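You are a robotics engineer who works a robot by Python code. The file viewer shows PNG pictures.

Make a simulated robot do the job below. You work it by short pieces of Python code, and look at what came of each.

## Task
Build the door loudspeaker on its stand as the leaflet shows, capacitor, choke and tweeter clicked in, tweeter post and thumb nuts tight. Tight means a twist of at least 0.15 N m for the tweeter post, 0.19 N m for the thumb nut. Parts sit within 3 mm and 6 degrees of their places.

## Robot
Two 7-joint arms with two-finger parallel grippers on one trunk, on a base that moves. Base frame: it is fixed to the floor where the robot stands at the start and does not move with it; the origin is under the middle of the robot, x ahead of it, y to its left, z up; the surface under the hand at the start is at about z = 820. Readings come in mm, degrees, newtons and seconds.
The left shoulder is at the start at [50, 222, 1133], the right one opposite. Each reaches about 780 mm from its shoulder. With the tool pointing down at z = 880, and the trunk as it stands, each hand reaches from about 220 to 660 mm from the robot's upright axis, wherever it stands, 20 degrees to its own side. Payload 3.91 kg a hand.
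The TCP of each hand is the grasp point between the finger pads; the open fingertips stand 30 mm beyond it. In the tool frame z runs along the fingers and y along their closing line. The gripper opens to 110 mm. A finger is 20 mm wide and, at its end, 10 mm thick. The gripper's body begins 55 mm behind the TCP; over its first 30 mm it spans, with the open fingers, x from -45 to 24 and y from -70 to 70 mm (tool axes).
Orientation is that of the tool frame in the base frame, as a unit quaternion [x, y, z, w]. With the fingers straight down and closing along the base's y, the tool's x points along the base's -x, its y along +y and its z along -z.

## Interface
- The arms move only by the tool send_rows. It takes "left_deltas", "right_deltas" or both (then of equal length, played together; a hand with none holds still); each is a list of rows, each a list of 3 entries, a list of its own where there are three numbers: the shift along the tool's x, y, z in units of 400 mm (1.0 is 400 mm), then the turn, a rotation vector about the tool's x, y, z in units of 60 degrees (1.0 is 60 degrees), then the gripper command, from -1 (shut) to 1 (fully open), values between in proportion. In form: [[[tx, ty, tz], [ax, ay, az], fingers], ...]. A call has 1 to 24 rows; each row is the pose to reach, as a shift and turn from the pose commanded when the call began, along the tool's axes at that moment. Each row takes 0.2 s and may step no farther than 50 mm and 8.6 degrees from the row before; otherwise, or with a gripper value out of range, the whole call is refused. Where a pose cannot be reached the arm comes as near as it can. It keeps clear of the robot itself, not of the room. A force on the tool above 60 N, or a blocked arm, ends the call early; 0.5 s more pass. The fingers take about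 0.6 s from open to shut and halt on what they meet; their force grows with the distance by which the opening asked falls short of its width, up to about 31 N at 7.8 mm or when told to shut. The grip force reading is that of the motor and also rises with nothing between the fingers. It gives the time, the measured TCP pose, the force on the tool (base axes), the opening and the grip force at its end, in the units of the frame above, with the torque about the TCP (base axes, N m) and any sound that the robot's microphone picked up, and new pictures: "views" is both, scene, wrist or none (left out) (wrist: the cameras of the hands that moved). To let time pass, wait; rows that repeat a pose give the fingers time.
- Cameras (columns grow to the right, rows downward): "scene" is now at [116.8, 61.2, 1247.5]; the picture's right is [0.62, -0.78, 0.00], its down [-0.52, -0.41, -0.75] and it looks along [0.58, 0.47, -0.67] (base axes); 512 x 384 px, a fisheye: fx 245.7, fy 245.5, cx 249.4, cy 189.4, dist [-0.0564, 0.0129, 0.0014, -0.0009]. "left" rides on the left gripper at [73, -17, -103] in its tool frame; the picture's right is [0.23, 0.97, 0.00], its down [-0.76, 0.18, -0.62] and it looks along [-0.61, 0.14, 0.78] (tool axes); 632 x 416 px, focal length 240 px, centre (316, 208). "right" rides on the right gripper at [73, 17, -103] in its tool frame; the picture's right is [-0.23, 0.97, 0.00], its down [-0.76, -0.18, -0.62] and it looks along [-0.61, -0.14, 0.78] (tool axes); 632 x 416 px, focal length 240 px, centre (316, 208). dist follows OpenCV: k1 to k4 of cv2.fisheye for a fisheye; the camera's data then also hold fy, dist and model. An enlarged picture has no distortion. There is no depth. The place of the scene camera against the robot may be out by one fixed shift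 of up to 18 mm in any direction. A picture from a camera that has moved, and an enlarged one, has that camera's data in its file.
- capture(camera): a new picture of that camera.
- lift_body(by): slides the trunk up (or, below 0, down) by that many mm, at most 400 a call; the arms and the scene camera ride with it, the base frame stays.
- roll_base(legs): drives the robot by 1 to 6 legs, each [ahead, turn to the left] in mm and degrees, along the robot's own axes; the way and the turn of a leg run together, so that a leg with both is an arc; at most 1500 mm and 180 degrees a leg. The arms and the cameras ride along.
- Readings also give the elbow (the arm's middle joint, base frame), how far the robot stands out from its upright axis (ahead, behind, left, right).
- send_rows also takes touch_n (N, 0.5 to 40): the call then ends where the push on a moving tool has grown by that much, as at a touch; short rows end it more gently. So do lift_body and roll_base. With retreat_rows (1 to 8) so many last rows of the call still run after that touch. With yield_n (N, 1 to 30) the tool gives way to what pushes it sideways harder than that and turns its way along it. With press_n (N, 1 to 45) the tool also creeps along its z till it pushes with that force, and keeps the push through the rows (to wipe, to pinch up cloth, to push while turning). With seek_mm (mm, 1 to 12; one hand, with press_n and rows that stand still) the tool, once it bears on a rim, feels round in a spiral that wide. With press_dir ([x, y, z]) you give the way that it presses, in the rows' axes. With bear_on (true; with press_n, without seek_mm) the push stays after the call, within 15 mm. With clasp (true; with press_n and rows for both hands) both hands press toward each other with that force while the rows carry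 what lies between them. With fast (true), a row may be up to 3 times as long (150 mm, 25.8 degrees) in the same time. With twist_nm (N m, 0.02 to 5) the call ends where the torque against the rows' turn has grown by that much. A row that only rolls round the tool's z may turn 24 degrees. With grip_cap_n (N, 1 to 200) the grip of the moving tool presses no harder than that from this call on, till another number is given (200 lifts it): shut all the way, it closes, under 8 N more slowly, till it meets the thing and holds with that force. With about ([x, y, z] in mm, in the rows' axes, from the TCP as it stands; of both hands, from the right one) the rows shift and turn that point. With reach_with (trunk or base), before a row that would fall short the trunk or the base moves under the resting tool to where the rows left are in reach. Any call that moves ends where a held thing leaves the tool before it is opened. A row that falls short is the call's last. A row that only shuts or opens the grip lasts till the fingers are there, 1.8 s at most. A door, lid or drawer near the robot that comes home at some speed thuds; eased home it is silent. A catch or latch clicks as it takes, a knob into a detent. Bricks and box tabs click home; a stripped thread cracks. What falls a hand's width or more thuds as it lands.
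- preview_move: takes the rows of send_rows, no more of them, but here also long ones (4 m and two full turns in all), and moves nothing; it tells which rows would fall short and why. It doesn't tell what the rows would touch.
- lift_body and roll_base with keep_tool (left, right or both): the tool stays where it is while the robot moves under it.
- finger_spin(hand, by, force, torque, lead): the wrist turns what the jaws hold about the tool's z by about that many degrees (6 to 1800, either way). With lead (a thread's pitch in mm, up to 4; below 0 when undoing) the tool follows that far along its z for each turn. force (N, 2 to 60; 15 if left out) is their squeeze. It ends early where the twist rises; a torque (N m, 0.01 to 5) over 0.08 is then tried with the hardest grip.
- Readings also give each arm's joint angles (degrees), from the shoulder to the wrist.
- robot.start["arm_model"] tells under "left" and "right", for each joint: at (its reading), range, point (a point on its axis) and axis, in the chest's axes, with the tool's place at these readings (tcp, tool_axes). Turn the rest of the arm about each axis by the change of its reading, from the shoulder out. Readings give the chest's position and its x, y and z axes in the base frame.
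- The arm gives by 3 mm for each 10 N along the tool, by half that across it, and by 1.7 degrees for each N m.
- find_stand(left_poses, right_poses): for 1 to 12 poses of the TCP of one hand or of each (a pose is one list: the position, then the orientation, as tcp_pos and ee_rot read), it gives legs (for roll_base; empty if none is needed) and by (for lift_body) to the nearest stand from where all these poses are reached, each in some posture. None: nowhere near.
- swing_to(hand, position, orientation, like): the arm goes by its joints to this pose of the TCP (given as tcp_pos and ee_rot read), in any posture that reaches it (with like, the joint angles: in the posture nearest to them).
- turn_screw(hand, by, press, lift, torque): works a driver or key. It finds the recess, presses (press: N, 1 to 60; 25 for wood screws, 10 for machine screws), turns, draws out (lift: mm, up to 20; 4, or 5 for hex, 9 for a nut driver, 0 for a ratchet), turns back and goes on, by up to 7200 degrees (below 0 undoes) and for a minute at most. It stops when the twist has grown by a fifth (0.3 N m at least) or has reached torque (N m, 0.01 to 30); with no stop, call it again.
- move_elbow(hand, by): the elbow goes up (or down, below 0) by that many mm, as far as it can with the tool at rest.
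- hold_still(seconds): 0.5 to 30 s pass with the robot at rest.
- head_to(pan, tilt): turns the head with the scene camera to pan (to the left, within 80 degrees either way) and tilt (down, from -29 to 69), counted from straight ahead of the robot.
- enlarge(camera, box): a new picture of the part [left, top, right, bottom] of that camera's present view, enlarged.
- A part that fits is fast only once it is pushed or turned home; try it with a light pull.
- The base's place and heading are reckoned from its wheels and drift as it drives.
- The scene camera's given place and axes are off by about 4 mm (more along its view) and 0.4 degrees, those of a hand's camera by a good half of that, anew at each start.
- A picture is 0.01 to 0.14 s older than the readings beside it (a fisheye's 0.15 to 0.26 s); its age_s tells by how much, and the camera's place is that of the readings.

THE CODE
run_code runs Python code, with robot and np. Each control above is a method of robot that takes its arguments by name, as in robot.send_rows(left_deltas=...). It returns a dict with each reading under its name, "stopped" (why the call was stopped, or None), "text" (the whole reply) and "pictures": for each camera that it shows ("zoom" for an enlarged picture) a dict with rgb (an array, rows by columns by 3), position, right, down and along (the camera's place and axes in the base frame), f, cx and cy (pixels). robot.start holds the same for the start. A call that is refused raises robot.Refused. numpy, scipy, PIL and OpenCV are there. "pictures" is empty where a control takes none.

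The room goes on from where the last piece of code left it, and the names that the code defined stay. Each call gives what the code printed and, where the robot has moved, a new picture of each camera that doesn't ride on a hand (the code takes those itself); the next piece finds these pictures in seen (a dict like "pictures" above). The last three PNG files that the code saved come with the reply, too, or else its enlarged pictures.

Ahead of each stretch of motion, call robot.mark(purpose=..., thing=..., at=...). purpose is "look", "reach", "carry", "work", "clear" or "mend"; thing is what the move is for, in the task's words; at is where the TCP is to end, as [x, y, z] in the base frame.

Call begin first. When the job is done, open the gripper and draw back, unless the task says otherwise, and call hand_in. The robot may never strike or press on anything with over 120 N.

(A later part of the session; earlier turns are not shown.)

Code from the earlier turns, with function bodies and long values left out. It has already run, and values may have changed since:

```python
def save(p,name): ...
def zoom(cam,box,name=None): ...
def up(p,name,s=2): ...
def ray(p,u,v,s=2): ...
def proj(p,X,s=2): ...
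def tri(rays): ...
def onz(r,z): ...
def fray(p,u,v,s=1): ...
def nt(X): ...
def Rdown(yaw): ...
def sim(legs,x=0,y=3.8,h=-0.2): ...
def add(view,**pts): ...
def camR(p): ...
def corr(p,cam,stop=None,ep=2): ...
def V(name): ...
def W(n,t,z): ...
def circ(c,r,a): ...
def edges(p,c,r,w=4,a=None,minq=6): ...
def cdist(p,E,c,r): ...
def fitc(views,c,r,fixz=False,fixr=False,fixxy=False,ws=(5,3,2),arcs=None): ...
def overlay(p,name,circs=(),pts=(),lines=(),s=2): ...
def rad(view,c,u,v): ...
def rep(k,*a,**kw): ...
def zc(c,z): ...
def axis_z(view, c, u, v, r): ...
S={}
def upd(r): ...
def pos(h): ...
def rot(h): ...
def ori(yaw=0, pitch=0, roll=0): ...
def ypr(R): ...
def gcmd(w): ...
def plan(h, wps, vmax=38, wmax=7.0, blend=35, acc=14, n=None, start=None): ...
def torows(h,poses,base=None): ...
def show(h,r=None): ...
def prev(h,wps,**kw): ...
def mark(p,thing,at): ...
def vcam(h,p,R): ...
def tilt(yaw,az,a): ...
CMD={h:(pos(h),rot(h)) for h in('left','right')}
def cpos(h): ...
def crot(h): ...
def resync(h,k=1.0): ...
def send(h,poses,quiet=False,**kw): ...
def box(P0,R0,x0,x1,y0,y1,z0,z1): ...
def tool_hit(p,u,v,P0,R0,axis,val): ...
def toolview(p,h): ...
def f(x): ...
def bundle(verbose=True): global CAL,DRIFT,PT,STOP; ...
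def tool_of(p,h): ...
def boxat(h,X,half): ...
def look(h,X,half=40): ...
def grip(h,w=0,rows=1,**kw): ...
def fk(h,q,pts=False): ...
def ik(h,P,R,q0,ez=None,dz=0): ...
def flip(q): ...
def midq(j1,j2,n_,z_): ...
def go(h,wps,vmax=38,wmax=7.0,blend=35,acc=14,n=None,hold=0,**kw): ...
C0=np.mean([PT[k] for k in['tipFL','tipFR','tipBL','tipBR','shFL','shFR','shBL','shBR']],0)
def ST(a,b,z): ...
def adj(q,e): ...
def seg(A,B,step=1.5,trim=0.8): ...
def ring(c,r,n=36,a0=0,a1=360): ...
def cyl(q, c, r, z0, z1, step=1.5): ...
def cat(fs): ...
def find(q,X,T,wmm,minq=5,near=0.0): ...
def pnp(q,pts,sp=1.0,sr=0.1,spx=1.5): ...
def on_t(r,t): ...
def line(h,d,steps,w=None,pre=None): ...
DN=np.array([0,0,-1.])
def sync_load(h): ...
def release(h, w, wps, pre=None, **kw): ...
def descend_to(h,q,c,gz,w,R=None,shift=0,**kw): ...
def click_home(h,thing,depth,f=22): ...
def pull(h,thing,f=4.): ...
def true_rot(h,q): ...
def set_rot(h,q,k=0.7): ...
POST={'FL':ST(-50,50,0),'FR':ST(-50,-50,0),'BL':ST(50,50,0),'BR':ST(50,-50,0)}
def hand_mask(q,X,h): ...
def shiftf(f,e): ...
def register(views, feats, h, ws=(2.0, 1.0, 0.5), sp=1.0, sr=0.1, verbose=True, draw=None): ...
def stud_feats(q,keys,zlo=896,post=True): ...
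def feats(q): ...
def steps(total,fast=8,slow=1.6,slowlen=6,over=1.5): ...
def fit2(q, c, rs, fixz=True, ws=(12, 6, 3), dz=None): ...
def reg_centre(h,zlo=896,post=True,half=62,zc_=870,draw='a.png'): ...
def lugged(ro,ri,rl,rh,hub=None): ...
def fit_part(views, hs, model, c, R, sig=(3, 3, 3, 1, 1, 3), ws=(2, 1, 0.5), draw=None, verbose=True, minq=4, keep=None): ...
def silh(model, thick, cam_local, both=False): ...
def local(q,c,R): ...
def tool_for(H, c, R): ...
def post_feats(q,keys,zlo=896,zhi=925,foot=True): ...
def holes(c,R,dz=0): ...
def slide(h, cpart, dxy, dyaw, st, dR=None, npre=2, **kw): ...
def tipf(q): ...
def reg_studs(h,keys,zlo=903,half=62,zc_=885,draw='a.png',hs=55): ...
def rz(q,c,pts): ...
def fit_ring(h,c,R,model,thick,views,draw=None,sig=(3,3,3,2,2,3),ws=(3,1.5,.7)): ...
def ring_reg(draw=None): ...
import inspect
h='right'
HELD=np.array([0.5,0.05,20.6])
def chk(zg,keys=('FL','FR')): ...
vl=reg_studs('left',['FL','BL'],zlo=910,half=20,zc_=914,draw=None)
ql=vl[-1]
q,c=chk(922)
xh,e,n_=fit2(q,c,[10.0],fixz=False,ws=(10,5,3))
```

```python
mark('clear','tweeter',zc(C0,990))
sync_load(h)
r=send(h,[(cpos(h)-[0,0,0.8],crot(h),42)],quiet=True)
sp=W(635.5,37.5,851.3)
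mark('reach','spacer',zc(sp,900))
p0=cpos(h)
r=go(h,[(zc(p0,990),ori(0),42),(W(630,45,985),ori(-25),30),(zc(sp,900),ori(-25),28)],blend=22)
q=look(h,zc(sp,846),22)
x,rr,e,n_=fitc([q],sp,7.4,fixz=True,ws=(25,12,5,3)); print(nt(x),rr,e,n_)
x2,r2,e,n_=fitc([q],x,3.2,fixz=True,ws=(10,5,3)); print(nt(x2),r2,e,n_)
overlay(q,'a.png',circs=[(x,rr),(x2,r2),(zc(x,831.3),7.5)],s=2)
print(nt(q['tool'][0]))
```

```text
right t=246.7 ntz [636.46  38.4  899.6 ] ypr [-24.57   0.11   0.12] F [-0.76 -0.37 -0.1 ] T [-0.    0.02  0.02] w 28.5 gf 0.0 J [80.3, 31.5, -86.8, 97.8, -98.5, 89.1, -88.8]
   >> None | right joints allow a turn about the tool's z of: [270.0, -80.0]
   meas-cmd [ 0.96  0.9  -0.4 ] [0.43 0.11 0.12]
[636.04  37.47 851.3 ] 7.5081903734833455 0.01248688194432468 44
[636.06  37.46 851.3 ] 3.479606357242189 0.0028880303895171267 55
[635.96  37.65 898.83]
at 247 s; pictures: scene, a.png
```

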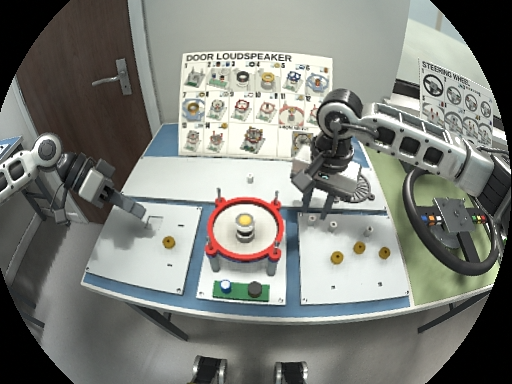

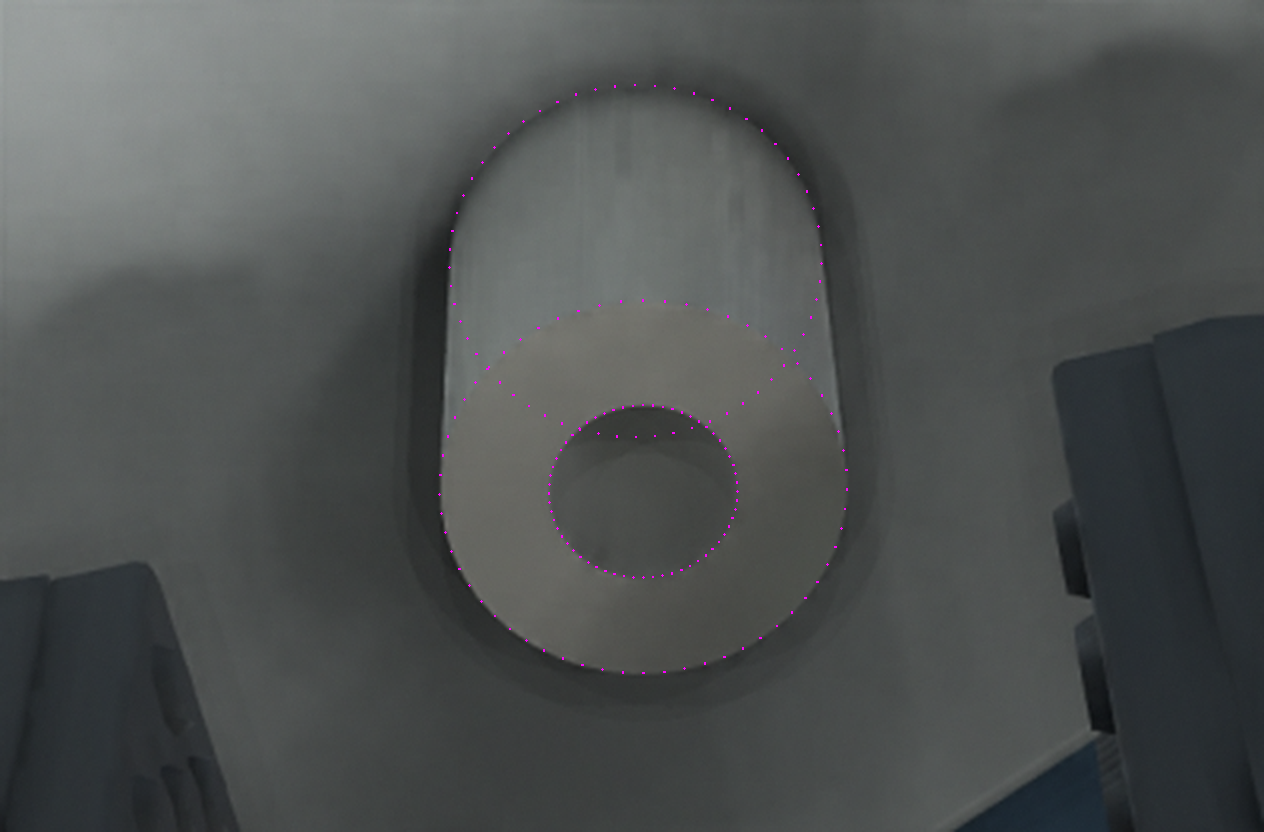

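```python
HD={}
def held_fit(h,c,rs,half=24,ws=(20,10,5,3),name='a.png'):
    q=look(h,c,half); xh,e,n_=fit2(q,c,rs,fixz=False,ws=ws)
    H=q['tool'][1].inv().apply(xh-q['tool'][0]); print('held in tool',H,round(e,3),n_)
    if name: overlay(q,name,circs=[(xh,r_) for r_ in rs],s=1)
    return H
def take(h,q,x,thing,below,w,rs):
    mark('reach',thing,x+[0,0,below])
    descend_to(h,q,x,x[2]+below,w,quiet=True); grip(h,0)
    HD[h]=held_fit(h,x,rs)
def over(h,k,ztop,R,keys=None):   # TCP that puts the held top over stud k
    return zc(POST[k],ztop)-R.apply(HD[h])
def at_stud(h,k,keys,rs,zlo=910,name='a.png'):
    c=pos(h)+rot(h).apply(HD[h])
    vs=[look(h,zc(POST[j],922),50) for j in keys]+[look(h,c-[0,0,14],34)]
    vs=register(vs,lambda q:stud_feats(q,keys,zlo,False),h); q=vs[-1]
    c=q['tool'][0]+q['tool'][1].apply(HD[h]); xh,e,n_=fit2(q,c,rs,fixz=False,ws=(8,4,3))
    print('top vs stud',nt(c)-nt(zc(POST[k],0)),'refit',nt(xh)-nt(zc(POST[k],0)),round(e,3),n_)
    if name: overlay(q,name,circs=[(xh,r_) for r_ in rs]+[(zc(POST[k],939.5),2.1),(zc(POST[k],929),3)],s=1)
    return q,(c+xh)/2
SPR=[3.48,7.5]
take(h,q,x,'spacer',16,26,SPR)
assert 12<S['right_grip_width']<16
tgt=over(h,'BR',964,ori(0)); mark('carry','spacer',tgt)
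p0=cpos(h)
r=go(h,[(zc(p0,930),ori(-25),0),(W(630,70,1000),ori(-12),0),(zc(tgt,998),ori(0),0),(tgt,ori(0),0)],blend=20)
q,c=at_stud(h,'BR',['BR','BL'],SPR,name='b.png')
```

```text
right t=248.3 ntz [634.16  36.98 867.6 ] ypr [-24.57   0.22   0.13] F [ 0.09 -0.35  0.2 ] T [ 0.01 -0.    0.01] w 13.2 gf 30.5 J [77.3, 31.1, -88.6, 96.4, -101.5, 85.8, -89.4]
   >> None | right joints allow a turn about the tool's z of: [270.0, -80.0]
   meas-cmd [-1.88 -0.5   0.3 ] [0.43 0.22 0.13]
held in tool [ 0.15 -0.01 16.19] 0.017 182
right t=250.4 ntz [619.8  118.19 981.3 ] ypr [0.28 0.15 0.21] F [ 0.23  0.34 -0.9 ] T [0.03 0.04 0.05] w 13.2 gf 31.4 J [88.5, 18.4, -82.2, 94.0, -91.0, 97.0, -104.3]
   >> None | right joints allow a turn about the tool's z of: [280.0, -60.0]
   meas-cmd [0.1  0.04 1.11] [0.28 0.15 0.21]
reg right [-0.02  1.24  0.12] [0.04 0.01 0.02] {'0BRsa': (10, 0.05), '0BRsb': (8, -0.02), '0BRta': (2, 0.02), '1BLsa': (10, 0.05), '1BLsb': (10, -0.06), '1BLta': (8, -0.03), '1BLtb': (8, 0.02), '1BLtip': (15, -0.02), '2BRsa': (10, -0.0), '2BRsb': (8, -0.05), '2BRta': (2, 0.04)}
top vs stud [ -0.07  -0.16 963.92] refit [ -0.09  -0.13 963.98] 0.027 141
at 250 s; pictures: scene, a.png, b.png
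```

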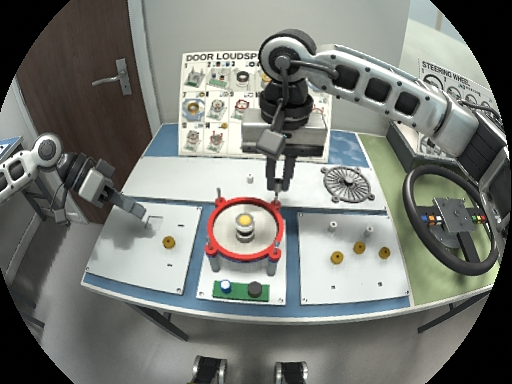

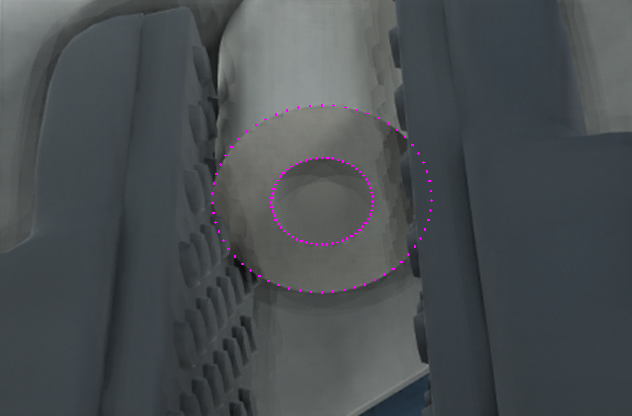

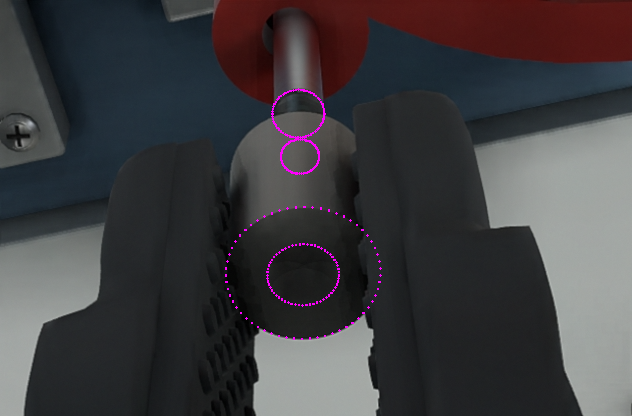

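```python
def lower_spacer(h,k,c):
    d=zc(POST[k],0)-zc(c,0); tot=c[2]-926.4
    mark('carry','spacer',cpos(h)+d-[0,0,tot])
    st=[1.5,3,4.5,6,8,11,15,19,23,27,31]; st=[s_ for s_ in st if s_<tot-5]+[tot-3.5,tot-1.6,tot-0.2,tot+0.8]
    return slide(h,crot(h).apply(HD[h]),d,0,st,touch_n=4)
r=lower_spacer(h,'BR',c)
q,c=at_stud(h,'BR',['BR','BL'],SPR,zlo=925,name='b.png')
```

```text
right t=253.6 ntz [619.81 118.82 943.4 ] ypr [0.04 0.19 0.43] F [ 0.16 -0.16  1.5 ] T [-0.01  0.    0.01] w 13.2 gf 31.0 J [84.9, 18.7, -84.8, 94.4, -94.6, 93.4, -104.4]
   >> None | right joints allow a turn about the tool's z of: [280.0, -60.0]
   meas-cmd [0.03 0.53 1.56] [0.04 0.19 0.43]
reg right [-1.19  0.76 -0.82] [-0.02  0.03  0.05] {'0BRta': (7, 0.09), '0BRtip': (18, -0.01), '1BLta': (8, -0.05), '1BLtb': (8, 0.14), '1BLtip': (16, 0.0), '2BRta': (4, -0.07), '2BRtip': (20, -0.02)}
top vs stud [ -0.57   0.05 926.42] refit [ -0.63   0.1  926.5 ] 0.036 162
at 254 s; pictures: scene, b.png
```

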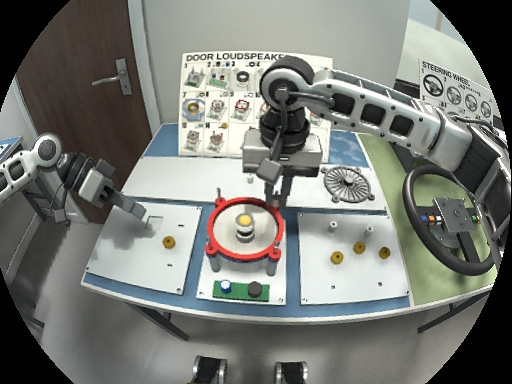

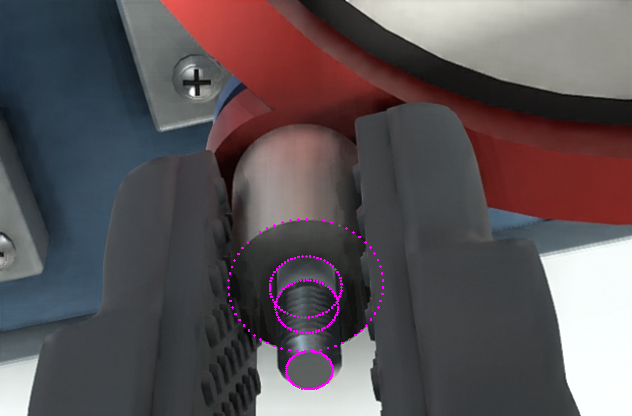

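```python
def let_go(h,thing,w,zup=992):
    mark('clear',thing,zc(cpos(h),zup)); sync_load(h)
    send(h,[(cpos(h),crot(h),w)],quiet=True)
def find_top(h,guess,rs,half=22,name='a.png',dzs=5):
    q=look(h,guess-[0,0,dzs],half)
    x,rr,e,n_=fitc([q],guess,rs[0],fixz=True,fixr=True,ws=(30,15,6,3))
    x,e,n_=fit2(q,x,rs,fixz=False,ws=(6,4,3)); print('part',nt(x),round(e,3),n_,'tool',nt(q['tool'][0]))
    if name: overlay(q,name,circs=[(x,r_) for r_ in rs],s=1)
    return q,x
let_go(h,'spacer',26)
sp=W(621.4,-6.6,851.3)
mark('reach','spacer',zc(sp,900))
p0=cpos(h)
r=go(h,[(zc(p0,990),ori(0),26),(W(621,10,980),ori(0),28),(zc(sp,900),ori(0),28)],blend=22)
q,x=find_top(h,sp,SPR)
```

```text
right t=256.5 ntz [620.64  -6.18 897.5 ] ypr [0.28 0.28 0.3 ] F [-0.48 -0.15 -0.5 ] T [ 0.01 -0.    0.01] w 28.2 gf 0.0 J [78.8, 40.5, -85.5, 104.7, -99.0, 89.1, -115.8]
   >> None | right joints allow a turn about the tool's z of: [290.0, -50.0]
   meas-cmd [-0.76  0.42 -2.5 ] [0.28 0.28 0.3 ]
part [622.26  -6.97 851.37] 0.018 176 tool [621.27  -7.14 898.53]
at 256 s; pictures: scene, a.png
```

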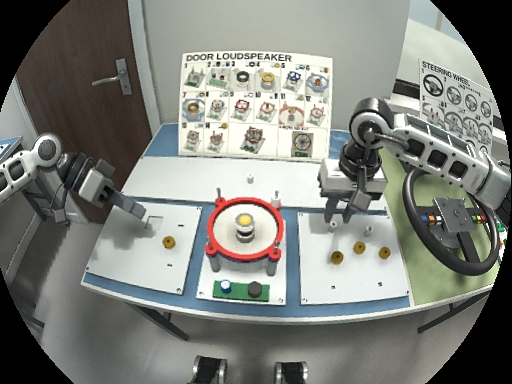

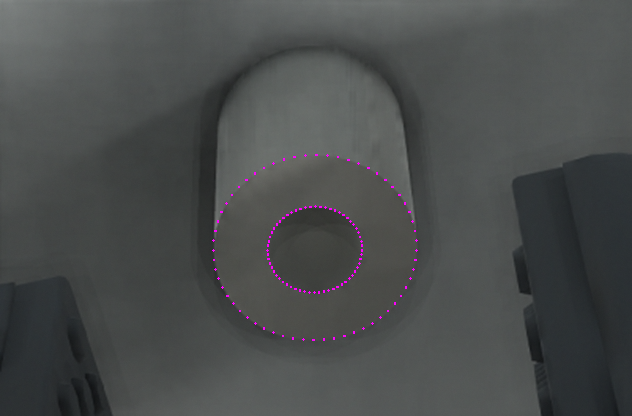

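```python
take(h,q,x,'spacer',16,26,SPR)
assert 12<S['right_grip_width']<16
tgt=over(h,'FL',964,ori(0)); mark('carry','spacer',tgt)
p0=cpos(h)
r=go(h,[(zc(p0,925),ori(0),0),(W(590,55,1003),ori(0),0),(zc(tgt,1000),ori(0),0),(tgt,ori(0),0)],blend=20)
q,c=at_stud(h,'FL',['FL','FR'],SPR,name='b.png')
```

```text
right t=258.2 ntz [622.94  -6.56 867.5 ] ypr [ 0.04  0.11 -0.02] F [-1.04  0.05  0.  ] T [0.02 0.   0.01] w 13.7 gf 31.2 J [75.9, 39.7, -87.4, 102.7, -102.2, 86.1, -116.5]
   >> None | right joints allow a turn about the tool's z of: [300.0, -50.0]
   meas-cmd [0.68 0.41 0.13] [ 0.04  0.11 -0.02]
held in tool [ 1.18  0.   16.46] 0.019 163
right t=261.0 ntz [521.54 219.14 981.6 ] ypr [ 0.04  0.11 -0.02] F [0.38 0.18 0.3 ] T [0.   0.01 0.02] w 13.7 gf 31.4 J [89.3, 1.3, -83.6, 98.8, -90.0, 96.5, -82.2]
   >> None | right joints allow a turn about the tool's z of: [250.0, -90.0]
   meas-cmd [0.81 1.   1.14] [ 0.04  0.11 -0.02]
reg right [ 0.45  0.07 -0.49] [ 0.02 -0.01  0.01] {'0FLsa': (10, 0.01), '0FLsb': (10, -0.01), '0FLta': (2, 0.15), '1FRsa': (10, 0.04), '1FRsb': (8, 0.05), '1FRta': (6, -0.16), '1FRtb': (6, -0.03), '1FRtip': (15, -0.02), '2FLsa': (10, -0.04), '2FLsb': (10, -0.02), '2FLta': (2, 0.12)}
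top vs stud [ -0.14   0.64 963.75] refit [ -0.1    0.64 963.67] 0.026 183
at 261 s; pictures: scene, a.png, b.png
```

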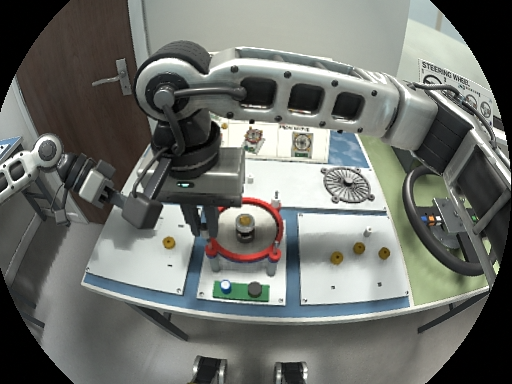

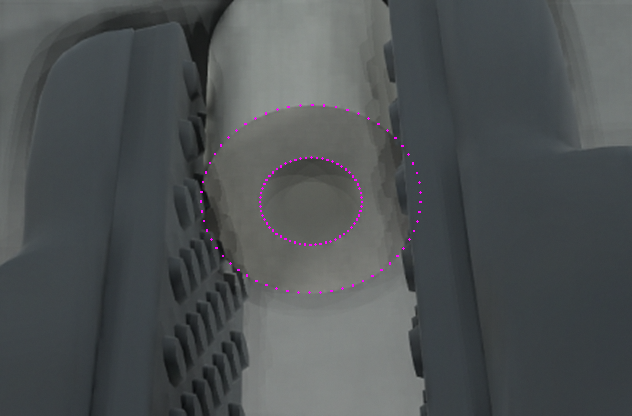

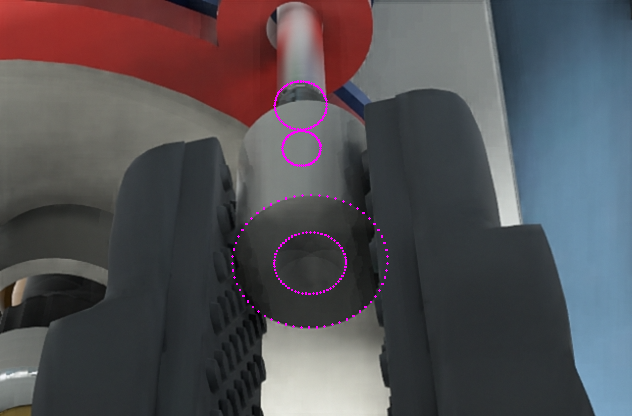

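```python
r=lower_spacer(h,'FL',c)
q,c=at_stud(h,'FL',['FL','FR'],SPR,zlo=925,name='b.png')
```

```text
right t=264.2 ntz [520.25 217.26 944.6 ] ypr [ 0.04  0.11 -0.02] F [0.07 0.5  0.8 ] T [ 0.01 -0.    0.01] w 13.7 gf 31.1 J [85.8, 1.8, -87.5, 99.3, -94.0, 93.1, -82.4]
   >> None | right joints allow a turn about the tool's z of: [260.0, -90.0]
   meas-cmd [-0.6  -0.23  2.26] [ 0.04  0.11 -0.02]
reg right [-0.21 -0.42 -0.57] [-0.03 -0.    0.04] {'0FLta': (7, -0.45), '0FLtip': (17, -0.02), '1FRta': (4, 0.02), '1FRtb': (4, 0.12), '1FRtip': (17, -0.05), '2FLta': (4, -0.2), '2FLtip': (18, -0.0)}
top vs stud [ -0.25  -0.43 925.99] refit [ -0.27  -0.42 926.01] 0.026 168
at 264 s; pictures: scene, b.png
```

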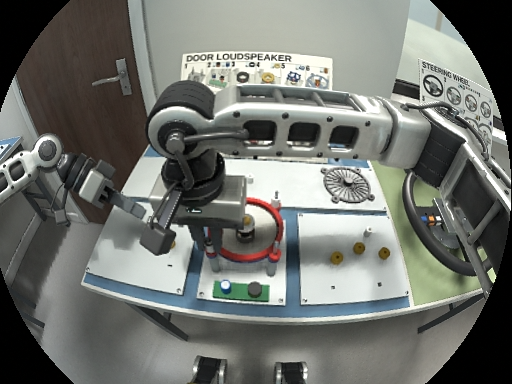

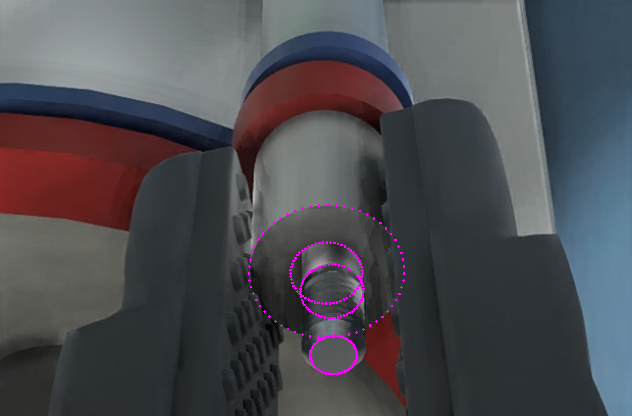

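```python
let_go(h,'spacer',26)
sp=W(610.8,-88.9,851.3)
mark('reach','spacer',zc(sp,900))
p0=cpos(h)
r=go(h,[(zc(p0,995),ori(0),26),(W(600,-50,985),ori(0),28),(zc(sp,900),ori(0),28)],blend=22)
q,x=find_top(h,sp,SPR)
```

```text
right t=268.0 ntz [612.99 -89.43 897.3 ] ypr [0.15 0.26 0.19] F [ 0.03 -0.22  0.9 ] T [ 0.01  0.02 -0.02] w 27.5 gf 0.0 J [77.9, 54.6, -85.1, 108.6, -98.3, 87.1, -125.8]
   >> None | right joints allow a turn about the tool's z of: [300.0, -40.0]
   meas-cmd [ 2.19 -0.53 -2.7 ] [0.15 0.26 0.19]
part [610.16 -88.44 850.91] 0.017 231 tool [611.45 -88.61 897.26]
at 268 s; pictures: scene, a.png
```

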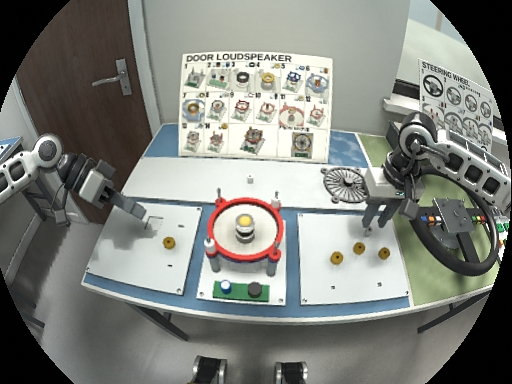

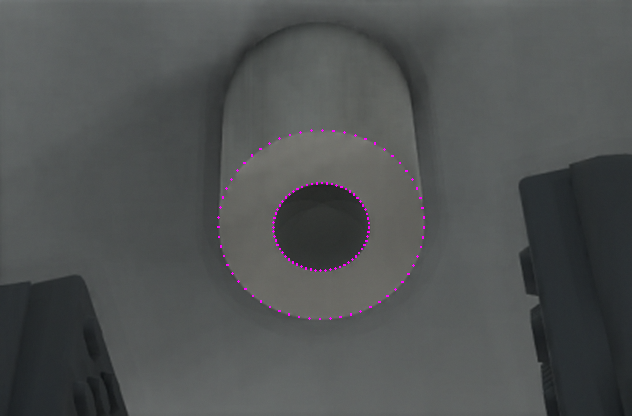

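```python
COV={'BR','FL'}
def sfe(q,keys):
    F={}
    for j in keys: F.update(stud_feats(q,[j],925 if j in COV else 910,False))
    return F
def at_stud(h,k,keys,rs,name='a.png',dzs=14):
    c=pos(h)+rot(h).apply(HD[h])
    vs=[look(h,zc(POST[j],928),45) for j in keys]+[look(h,c-[0,0,dzs],34)]
    vs=register(vs,lambda q:sfe(q,keys),h); q=vs[-1]
    c=q['tool'][0]+q['tool'][1].apply(HD[h]); xh,e,n_=fit2(q,c,rs,fixz=False,ws=(8,4,3))
    print('top vs stud',nt(c)-nt(zc(POST[k],0)),'refit',nt(xh)-nt(zc(POST[k],0)),round(e,3),n_)
    if name: overlay(q,name,circs=[(xh,r_) for r_ in rs]+[(zc(POST[k],939.5),2.1),(zc(POST[k],929),3)],s=1)
    return q,(c+xh)/2
take(h,q,x,'spacer',16,26,SPR)
assert 12<S['right_grip_width']<16
tgt=over(h,'FR',964,ori(0)); mark('carry','spacer',tgt)
p0=cpos(h)
r=go(h,[(zc(p0,915),ori(0),0),(W(545,55,1000),ori(0),0),(zc(tgt,998),ori(0),0),(tgt,ori(0),0)],blend=20)
q,c=at_stud(h,'FR',['FR','FL'],SPR,name='b.png')
```

```text
right t=269.6 ntz [610.83 -88.35 866.6 ] ypr [0.15 0.28 0.3 ] F [-1.13  0.4   0.2 ] T [-0.01 -0.02  0.01] w 13.1 gf 31.0 J [74.6, 54.0, -86.7, 107.7, -101.6, 83.6, -125.7]
   >> None | right joints allow a turn about the tool's z of: [300.0, -40.0]
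   meas-cmd [ 0.67  0.09 -0.31] [0.15 0.28 0.3 ]
held in tool [-1.54 -1.46 18.35] 0.08 60
right t=272.2 ntz [518.17 119.35 982.6 ] ypr [0.15 0.28 0.3 ] F [-0.58 -0.75  0.7 ] T [-0.   -0.04 -0.02] w 13.1 gf 31.0 J [87.9, 20.7, -81.8, 116.5, -88.7, 97.4, -84.1]
   >> None | right joints allow a turn about the tool's z of: [260.0, -80.0]
   meas-cmd [ 0.16 -0.25  0.25] [0.15 0.28 0.3 ]
reg right [-0.88 -0.96  0.34] [-0.03  0.01 -0.01] {'0FRsa': (10, 0.01), '0FRsb': (9, -0.04), '0FRta': (2, -0.24), '0FRtb': (2, 0.03), '1FLta': (8, -0.09), '1FLtb': (8, 0.09), '1FLtip': (3, 0.04), '2FRsa': (10, 0.0), '2FRsb': (8, -0.03), '2FRta': (4, -0.25), '2FRtb': (2, 0.1)}
top vs stud [ -0.75  -0.25 966.47] refit [ -0.21  -0.42 965.96] 0.097 70
at 272 s; pictures: scene, a.png, b.png
```

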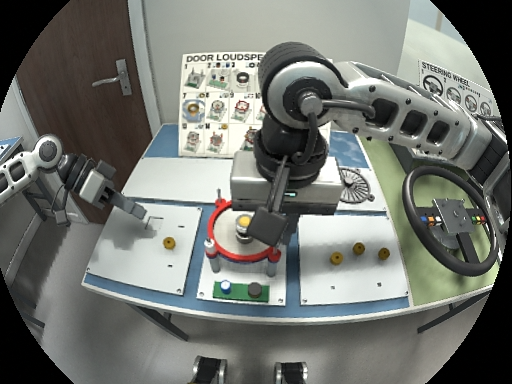

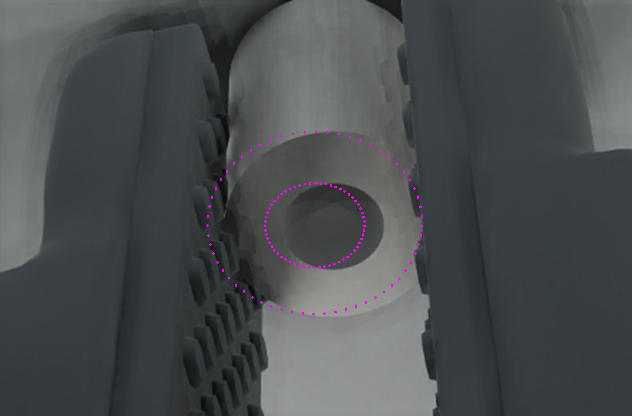

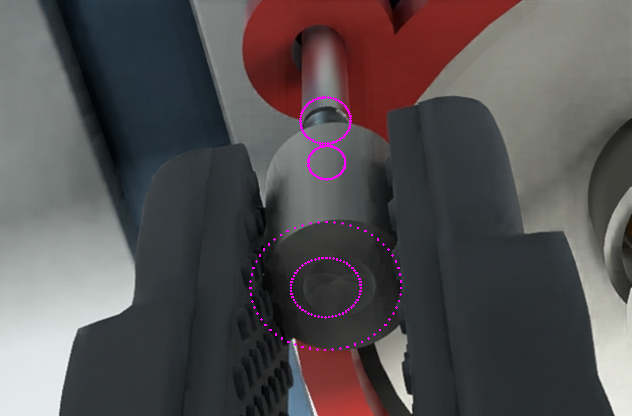

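```python
def held_fit(h,H0,rs,half=24,name='a.png'):
    q=look(h,pos(h)+rot(h).apply(H0),half); best=None
    for dx in (0,-1,1,-2,2):
      for dz in (0,-1.5,1.5):
        try:
            c=q['tool'][0]+q['tool'][1].apply(np.array(H0)+[dx,0,dz]); xh,e,n_=fit2(q,c,rs,fixz=False,ws=(10,5,3))
        except Exception: continue
        sc=n_/(e+0.02)
        if best is None or sc>best[0]: best=(sc,xh,e,n_)
    _,xh,e,n_=best
    H=q['tool'][1].inv().apply(xh-q['tool'][0]); print('held in tool',H,round(e,3),n_)
    if name: overlay(q,name,circs=[(xh,r_) for r_ in rs],s=1)
    return H
def take(h,q,x,thing,below,w,rs):
    mark('reach',thing,x+[0,0,below])
    descend_to(h,q,x,x[2]+below,w,quiet=True); grip(h,0)
    HD[h]=held_fit(h,[0,0,below],rs)
HD[h]=held_fit(h,[0,0,16],SPR)
def sfe(q,keys):
    F={}
    for j in keys:
        if j=='tw': F['tw']=ring(zc(C0,920.4),10,36)
        else:
            F.update(stud_feats(q,[j],925 if j in COV else 910,False))
    return F
def at_stud(h,k,keys,rs,name='a.png',dzs=14,draw='c.png'):
    c=pos(h)+rot(h).apply(HD[h])
    vs=[look(h,zc(POST[j],928) if j!='tw' else zc(C0,921),35) for j in keys]+[look(h,c-[0,0,dzs],34)]
    vs=register(vs,lambda q:sfe(q,keys),h,ws=(2.5,1.5,1.0,0.5),draw=draw); q=vs[-1]
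    c=q['tool'][0]+q['tool'][1].apply(HD[h]); xh,e,n_=fit2(q,c,rs,fixz=False,ws=(8,4,3))
    print('top vs stud',nt(c)-nt(zc(POST[k],0)),'refit',nt(xh)-nt(zc(POST[k],0)),round(e,3),n_)
    if name: overlay(q,name,circs=[(xh,r_) for r_ in rs]+[(zc(POST[k],939.5),2.1),(zc(POST[k],929),3)],s=1)
    return q,(c+xh)/2
q,c=at_stud(h,'FR',['FR','FL','tw'],SPR,name='b.png')
```

```text
held in tool [-0.41  0.01 15.97] 0.02 164
reg right [-0.9  -0.94 -1.89] [-0.06  0.01  0.02] {'0FRsa': (10, 0.02), '0FRsb': (10, -0.04), '1FLta': (8, -0.1), '1FLtb': (8, 0.06), '1FLtip': (19, 0.08), '2tw': (36, -0.07), '3FRsa': (10, 0.04), '3FRsb': (10, 0.01), '3FRta': (2, -0.01)}
top vs stud [ -1.91   1.2  966.62] refit [ -1.95   1.21 966.67] 0.046 154
at 272 s; pictures: a.png, c.png, b.png
```

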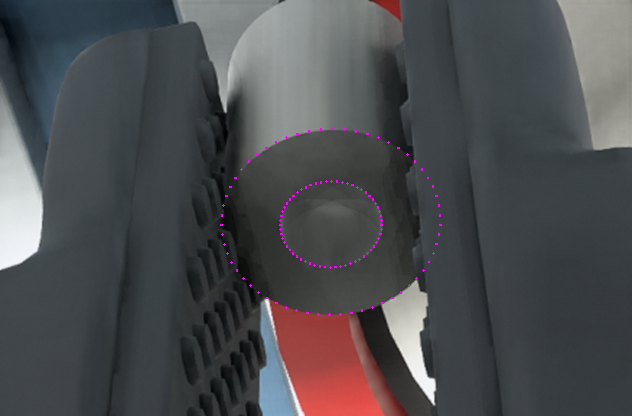

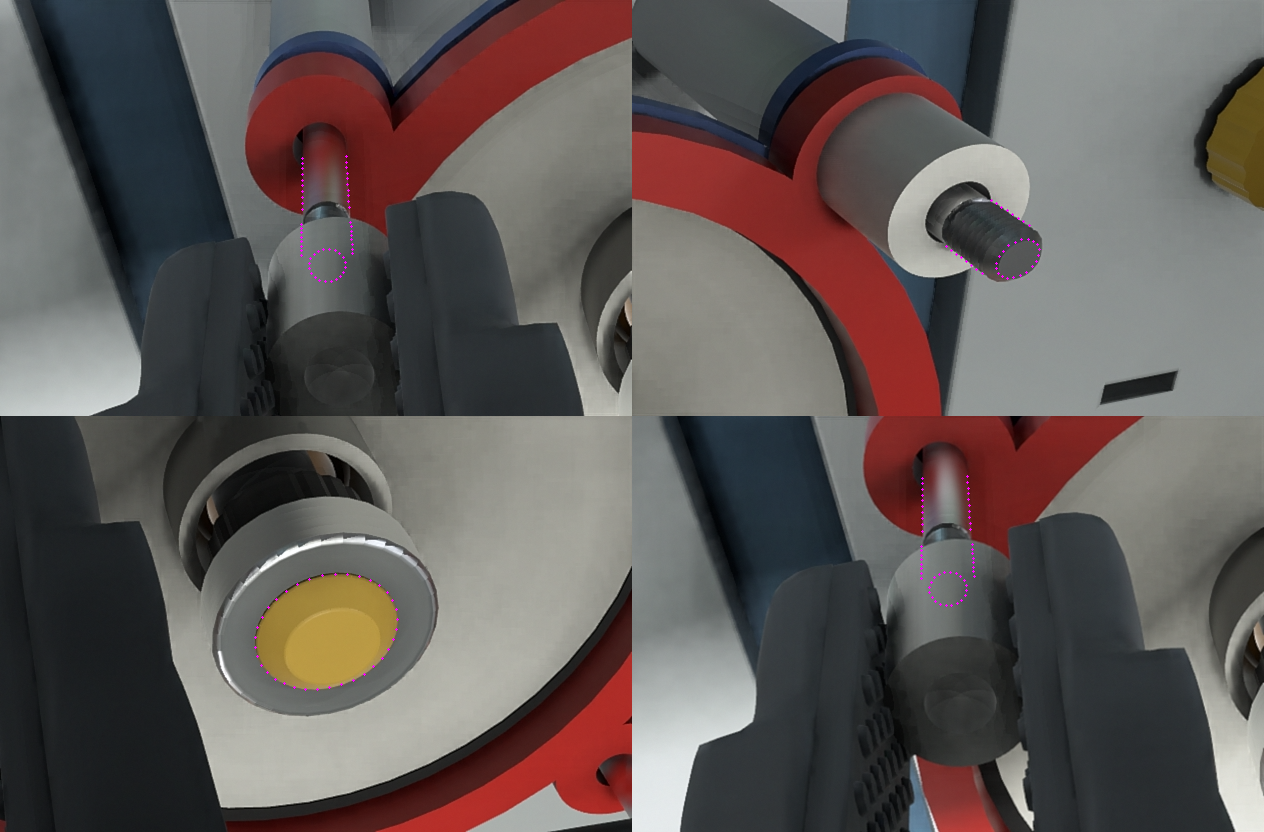

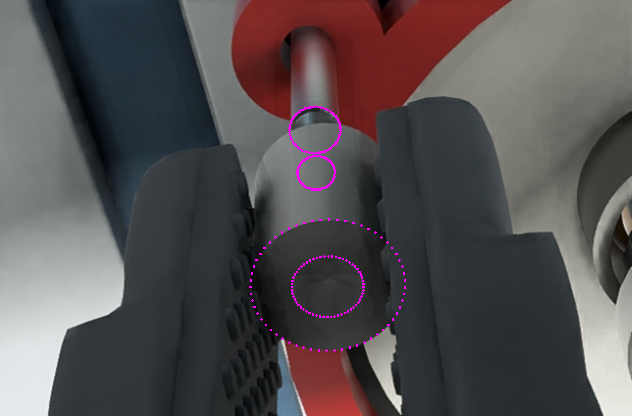

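```python
def lower_spacer(h,k,c):
    d=zc(POST[k],0)-zc(c,0); tot=c[2]-926.4; gap=c[2]-20-939.5
    mark('carry','spacer',cpos(h)+d-[0,0,tot])
    st=list(np.arange(1.5,gap+2.5,1.5)); s_=st[-1]+2.5
    while s_<tot-5: st.append(s_); s_+=4
    st+=[tot-3.5,tot-1.6,tot-0.2,tot+0.8]
    return slide(h,crot(h).apply(HD[h]),d,0,st,touch_n=4)
r=lower_spacer(h,'FR',c); COV.add('FR')
q,c=at_stud(h,'FR',['FR','FL'],SPR,name='b.png',draw=None)
```

```text
right t=274.8 ntz [519.97 117.23 965.2 ] ypr [0.15 0.28 0.3 ] F [-0.08 -1.14  0.3 ] T [-0.02  0.01 -0.02] w 13.1 gf 30.5 J [86.1, 21.3, -83.5, 116.5, -91.4, 96.0, -84.9]
   >> stopped in row 10 (right hand): the force on the tool changed by as much as was asked; the commanded pose now lies on the row's line, as far along as the tool got | right joints allow a turn about the tool's z of: [260.0, -80.0] / stopped in row 10 (right hand): the force on the tool changed by as much as was asked; the commanded pose now lies on the row's line, as far along as the tool got
   meas-cmd [ 0.03 -1.16 23.9 ] [0.15 0.28 0.3 ]
reg right [-0.41  0.16 -0.49] [ 0.01  0.02 -0.02] {'0FRtip': (9, -0.02), '1FLta': (8, -0.1), '1FLtb': (8, 0.07), '1FLtip': (16, -0.03), '2FRtip': (9, -0.05)}
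top vs stud [  0.67  -0.25 948.48] refit [  0.55  -0.22 948.65] 0.03 190
at 275 s; pictures: scene, b.png
```

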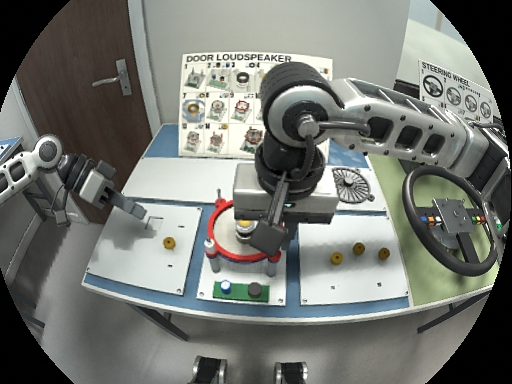

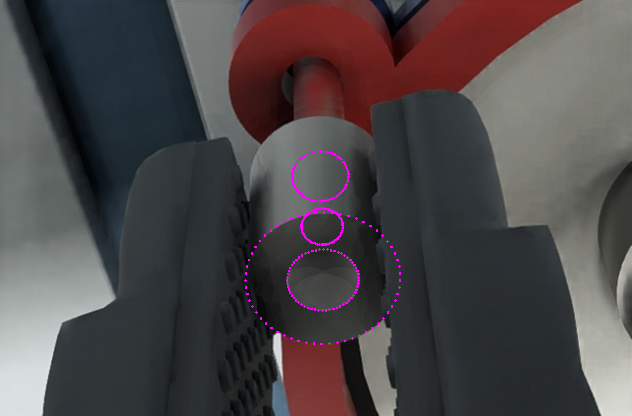

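```python
d=zc(POST['FR'],0)-zc(c,0); tot=c[2]-926.4
r=slide(h,crot(h).apply(HD[h]),d*0.9,0,[1,2.5,5,8.5,12,15.5,tot-3.5,tot-1.6,tot-0.2,tot+0.8],touch_n=5)
q,c=at_stud(h,'FR',['FR','FL'],SPR,name='b.png',draw=None)
```

```text
right t=276.0 ntz [519.97 117.23 965.1 ] ypr [0.15 0.28 0.3 ] F [ 0.6   0.21 -0.2 ] T [-0.03  0.   -0.01] w 13.1 gf 30.4 J [86.1, 21.3, -83.5, 116.5, -91.4, 96.0, -84.9]
   >> stopped in row 4 (right hand): the force on the tool changed by as much as was asked; the commanded pose now lies on the row's line, as far along as the tool got | right joints allow a turn about the tool's z of: [260.0, -80.0] / stopped in row 4 (right hand): the force on the tool changed by as much as was asked; the commanded pose now lies on the row's line, as far along as the tool got
   meas-cmd [ 0.55 -0.21 22.86] [0. 0. 0.]
reg right [-0.5   0.11 -0.41] [ 0.01  0.02 -0.03] {'0FRtip': (9, -0.0), '1FLta': (8, -0.1), '1FLtb': (8, 0.06), '1FLtip': (16, -0.02), '2FRtip': (8, -0.05)}
top vs stud [  0.48  -0.38 948.52] refit [  0.4   -0.36 948.62] 0.028 198
at 276 s; pictures: scene, b.png
```

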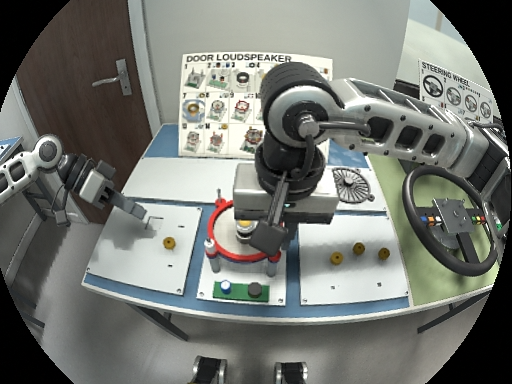

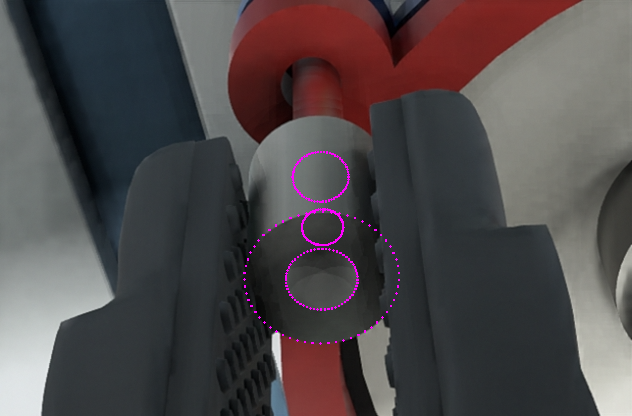

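```python
COV.discard('FR')
_sf=stud_feats
def sfe(q,keys):
    F={}
    for j in keys:
        if j=='tw': F['tw']=ring(zc(C0,920.4),10,36)
        else:
            G=stud_feats(q,[j],925 if j in COV else 908,False)
            if j==TGT: G={k_:v for k_,v in G.items() if k_[2]=='s'}; G={k_:(v[0][:6],v[1][:6]) for k_,v in G.items()}
            F.update(G)
    return F
TGT='FR'
q,c=at_stud(h,'FR',['FR','FL','tw'],SPR,name='b.png',draw='c.png')
vl=reg_studs('left',['FL','BL'],zlo=925,half=20,zc_=914,draw=None)
ql=look('left',zc(POST['FR'],928),22); up(ql,'a.png')
```

```text
reg right [-0.41  0.14 -0.35] [-0.   -0.01  0.03] {'0FRsa': (6, 0.02), '1FLta': (8, -0.09), '1FLtb': (8, 0.07), '1FLtip': (17, 0.02), '2tw': (36, -0.07), '3FRsa': (6, 0.03)}
top vs stud [  0.63  -0.33 948.62] refit [  0.53  -0.31 948.75] 0.027 200
reg left [-0.37  0.14 -1.28] [ 0.04  0.05 -0.01] {'0FLta': (8, 0.37), '0FLtb': (8, -0.07), '0FLtip': (19, -0.14), '1BLta': (8, -0.26), '1BLtb': (8, 0.09), '1BLtip': (20, -0.21)}
at 276 s; pictures: c.png, b.png, a.png
```

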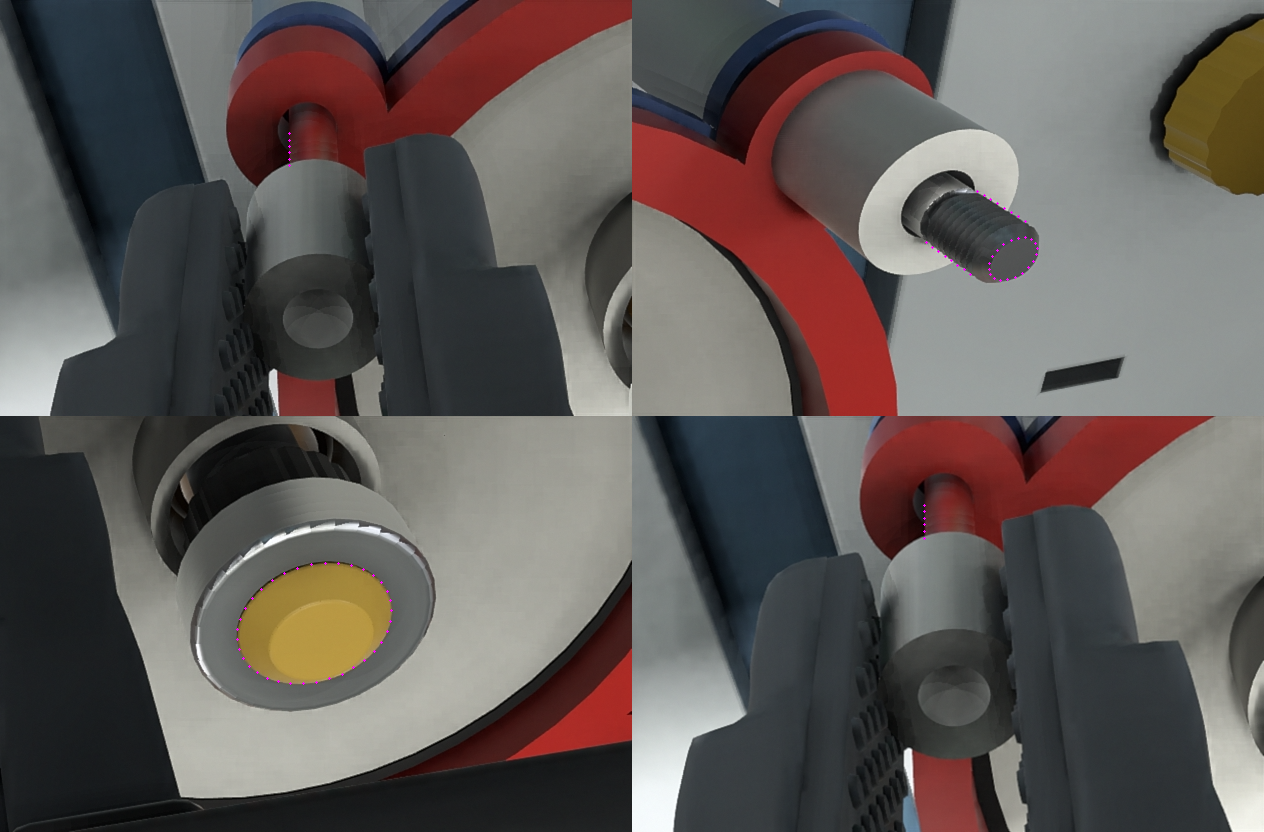

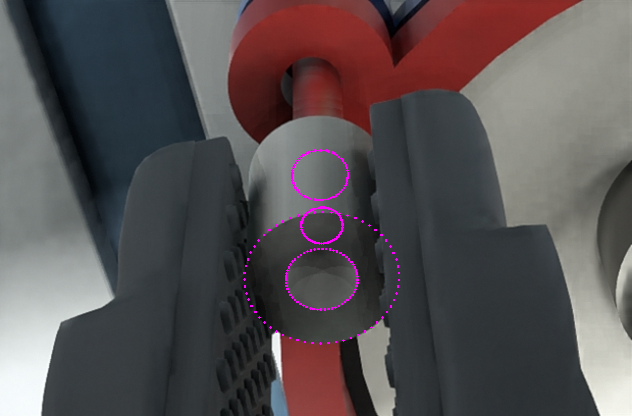

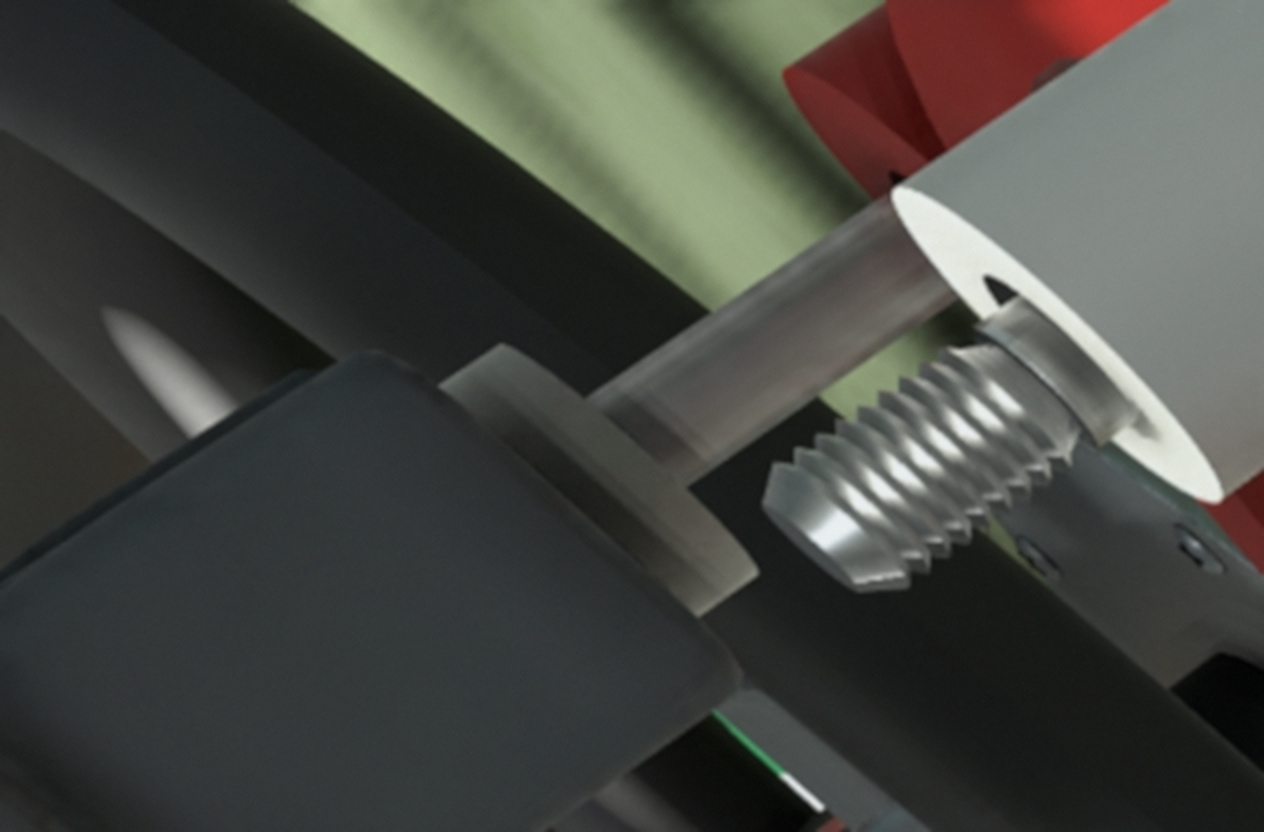

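```python
mark('mend','spacer',zc(cpos(h),943))
d=W(-0.85,0.5,0)-W(0,0,0); tot=c[2]-926.4
r=slide(h,crot(h).apply(HD[h]),d,0,[-0.6,-0.6,0.5,2,4,7,11,15,tot-3.5,tot-1.6,tot-0.2,tot+0.8],touch_n=5)
TGT=None; COV.add('FR')
q,c=at_stud(h,'FR',['FL','tw'],SPR,name='b.png',draw=None)
```

```text
right t=278.7 ntz [518.69 118.74 942.6 ] ypr [0.15 0.4  0.28] F [0.25 0.12 3.7 ] T [ 0.02 -0.04 -0.02] w 13.1 gf 31.4 J [83.9, 21.4, -85.8, 116.8, -94.7, 94.1, -84.8]
   >> None | right joints allow a turn about the tool's z of: [260.0, -80.0]
   meas-cmd [-0.42  1.01  0.58] [-0.    0.11 -0.02]
reg right [-0.37  0.02 -0.1 ] [-0.01 -0.02  0.03] {'0FLta': (8, -0.04), '0FLtb': (8, 0.14), '0FLtip': (16, 0.03), '1tw': (13, 0.11)}
top vs stud [ -0.68   0.35 926.38] refit [ -1.08   0.44 927.  ] 0.048 169
at 279 s; pictures: scene, b.png
```

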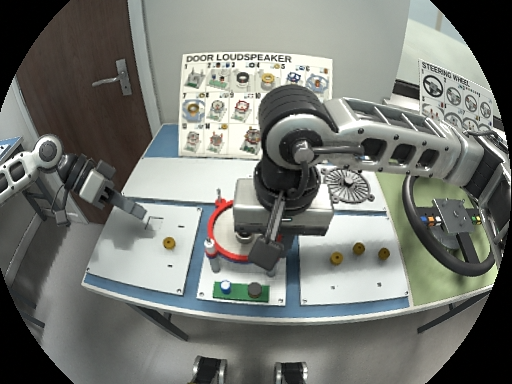

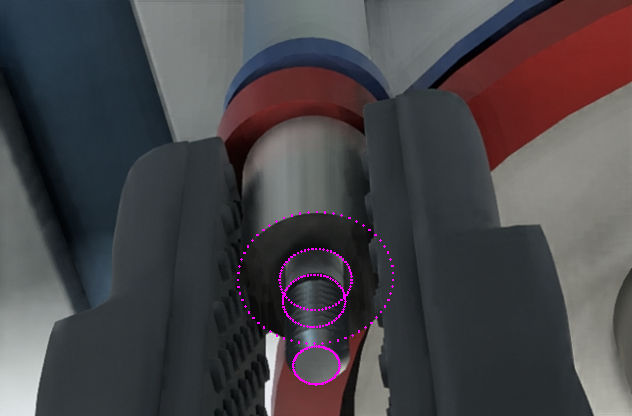

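```python
let_go(h,'spacer',26)
gh=W(763.5,-72.5,846.75)
mark('reach','grille',zc(gh,905))
p0=cpos(h)
r=go(h,[(zc(p0,995),ori(0),26),(W(720,-40,985),ori(0),38),(zc(gh,905),ori(0),38)],blend=22)
sp=W(753.1,172.5,851.3)
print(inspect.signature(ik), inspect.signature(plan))
hl='left'; resync(hl)
for yaw in (-35,-20,0):
    wps=[(W(640,350,990),ori(yaw-0),24),(W(745,200,985),ori(yaw),28),(zc(sp,900),ori(yaw),28),(zc(sp,867),ori(yaw),26)]
    ps_=plan(hl,wps,38,7,25,14,None,start=CMD[hl])
    t=robot.preview_move(left_deltas=torows(hl,ps_[:24],CMD[hl]))['text']; print(yaw,len(ps_),t[:300])
```

```text
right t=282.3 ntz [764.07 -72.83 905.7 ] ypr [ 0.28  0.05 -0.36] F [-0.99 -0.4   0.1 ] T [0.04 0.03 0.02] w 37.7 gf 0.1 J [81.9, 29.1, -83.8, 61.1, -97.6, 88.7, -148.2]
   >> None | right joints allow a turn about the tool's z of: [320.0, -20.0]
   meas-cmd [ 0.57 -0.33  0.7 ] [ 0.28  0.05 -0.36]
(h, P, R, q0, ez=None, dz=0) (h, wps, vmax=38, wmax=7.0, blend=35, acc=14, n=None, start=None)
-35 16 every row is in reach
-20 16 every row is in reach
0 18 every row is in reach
at 282 s; pictures: scene
```

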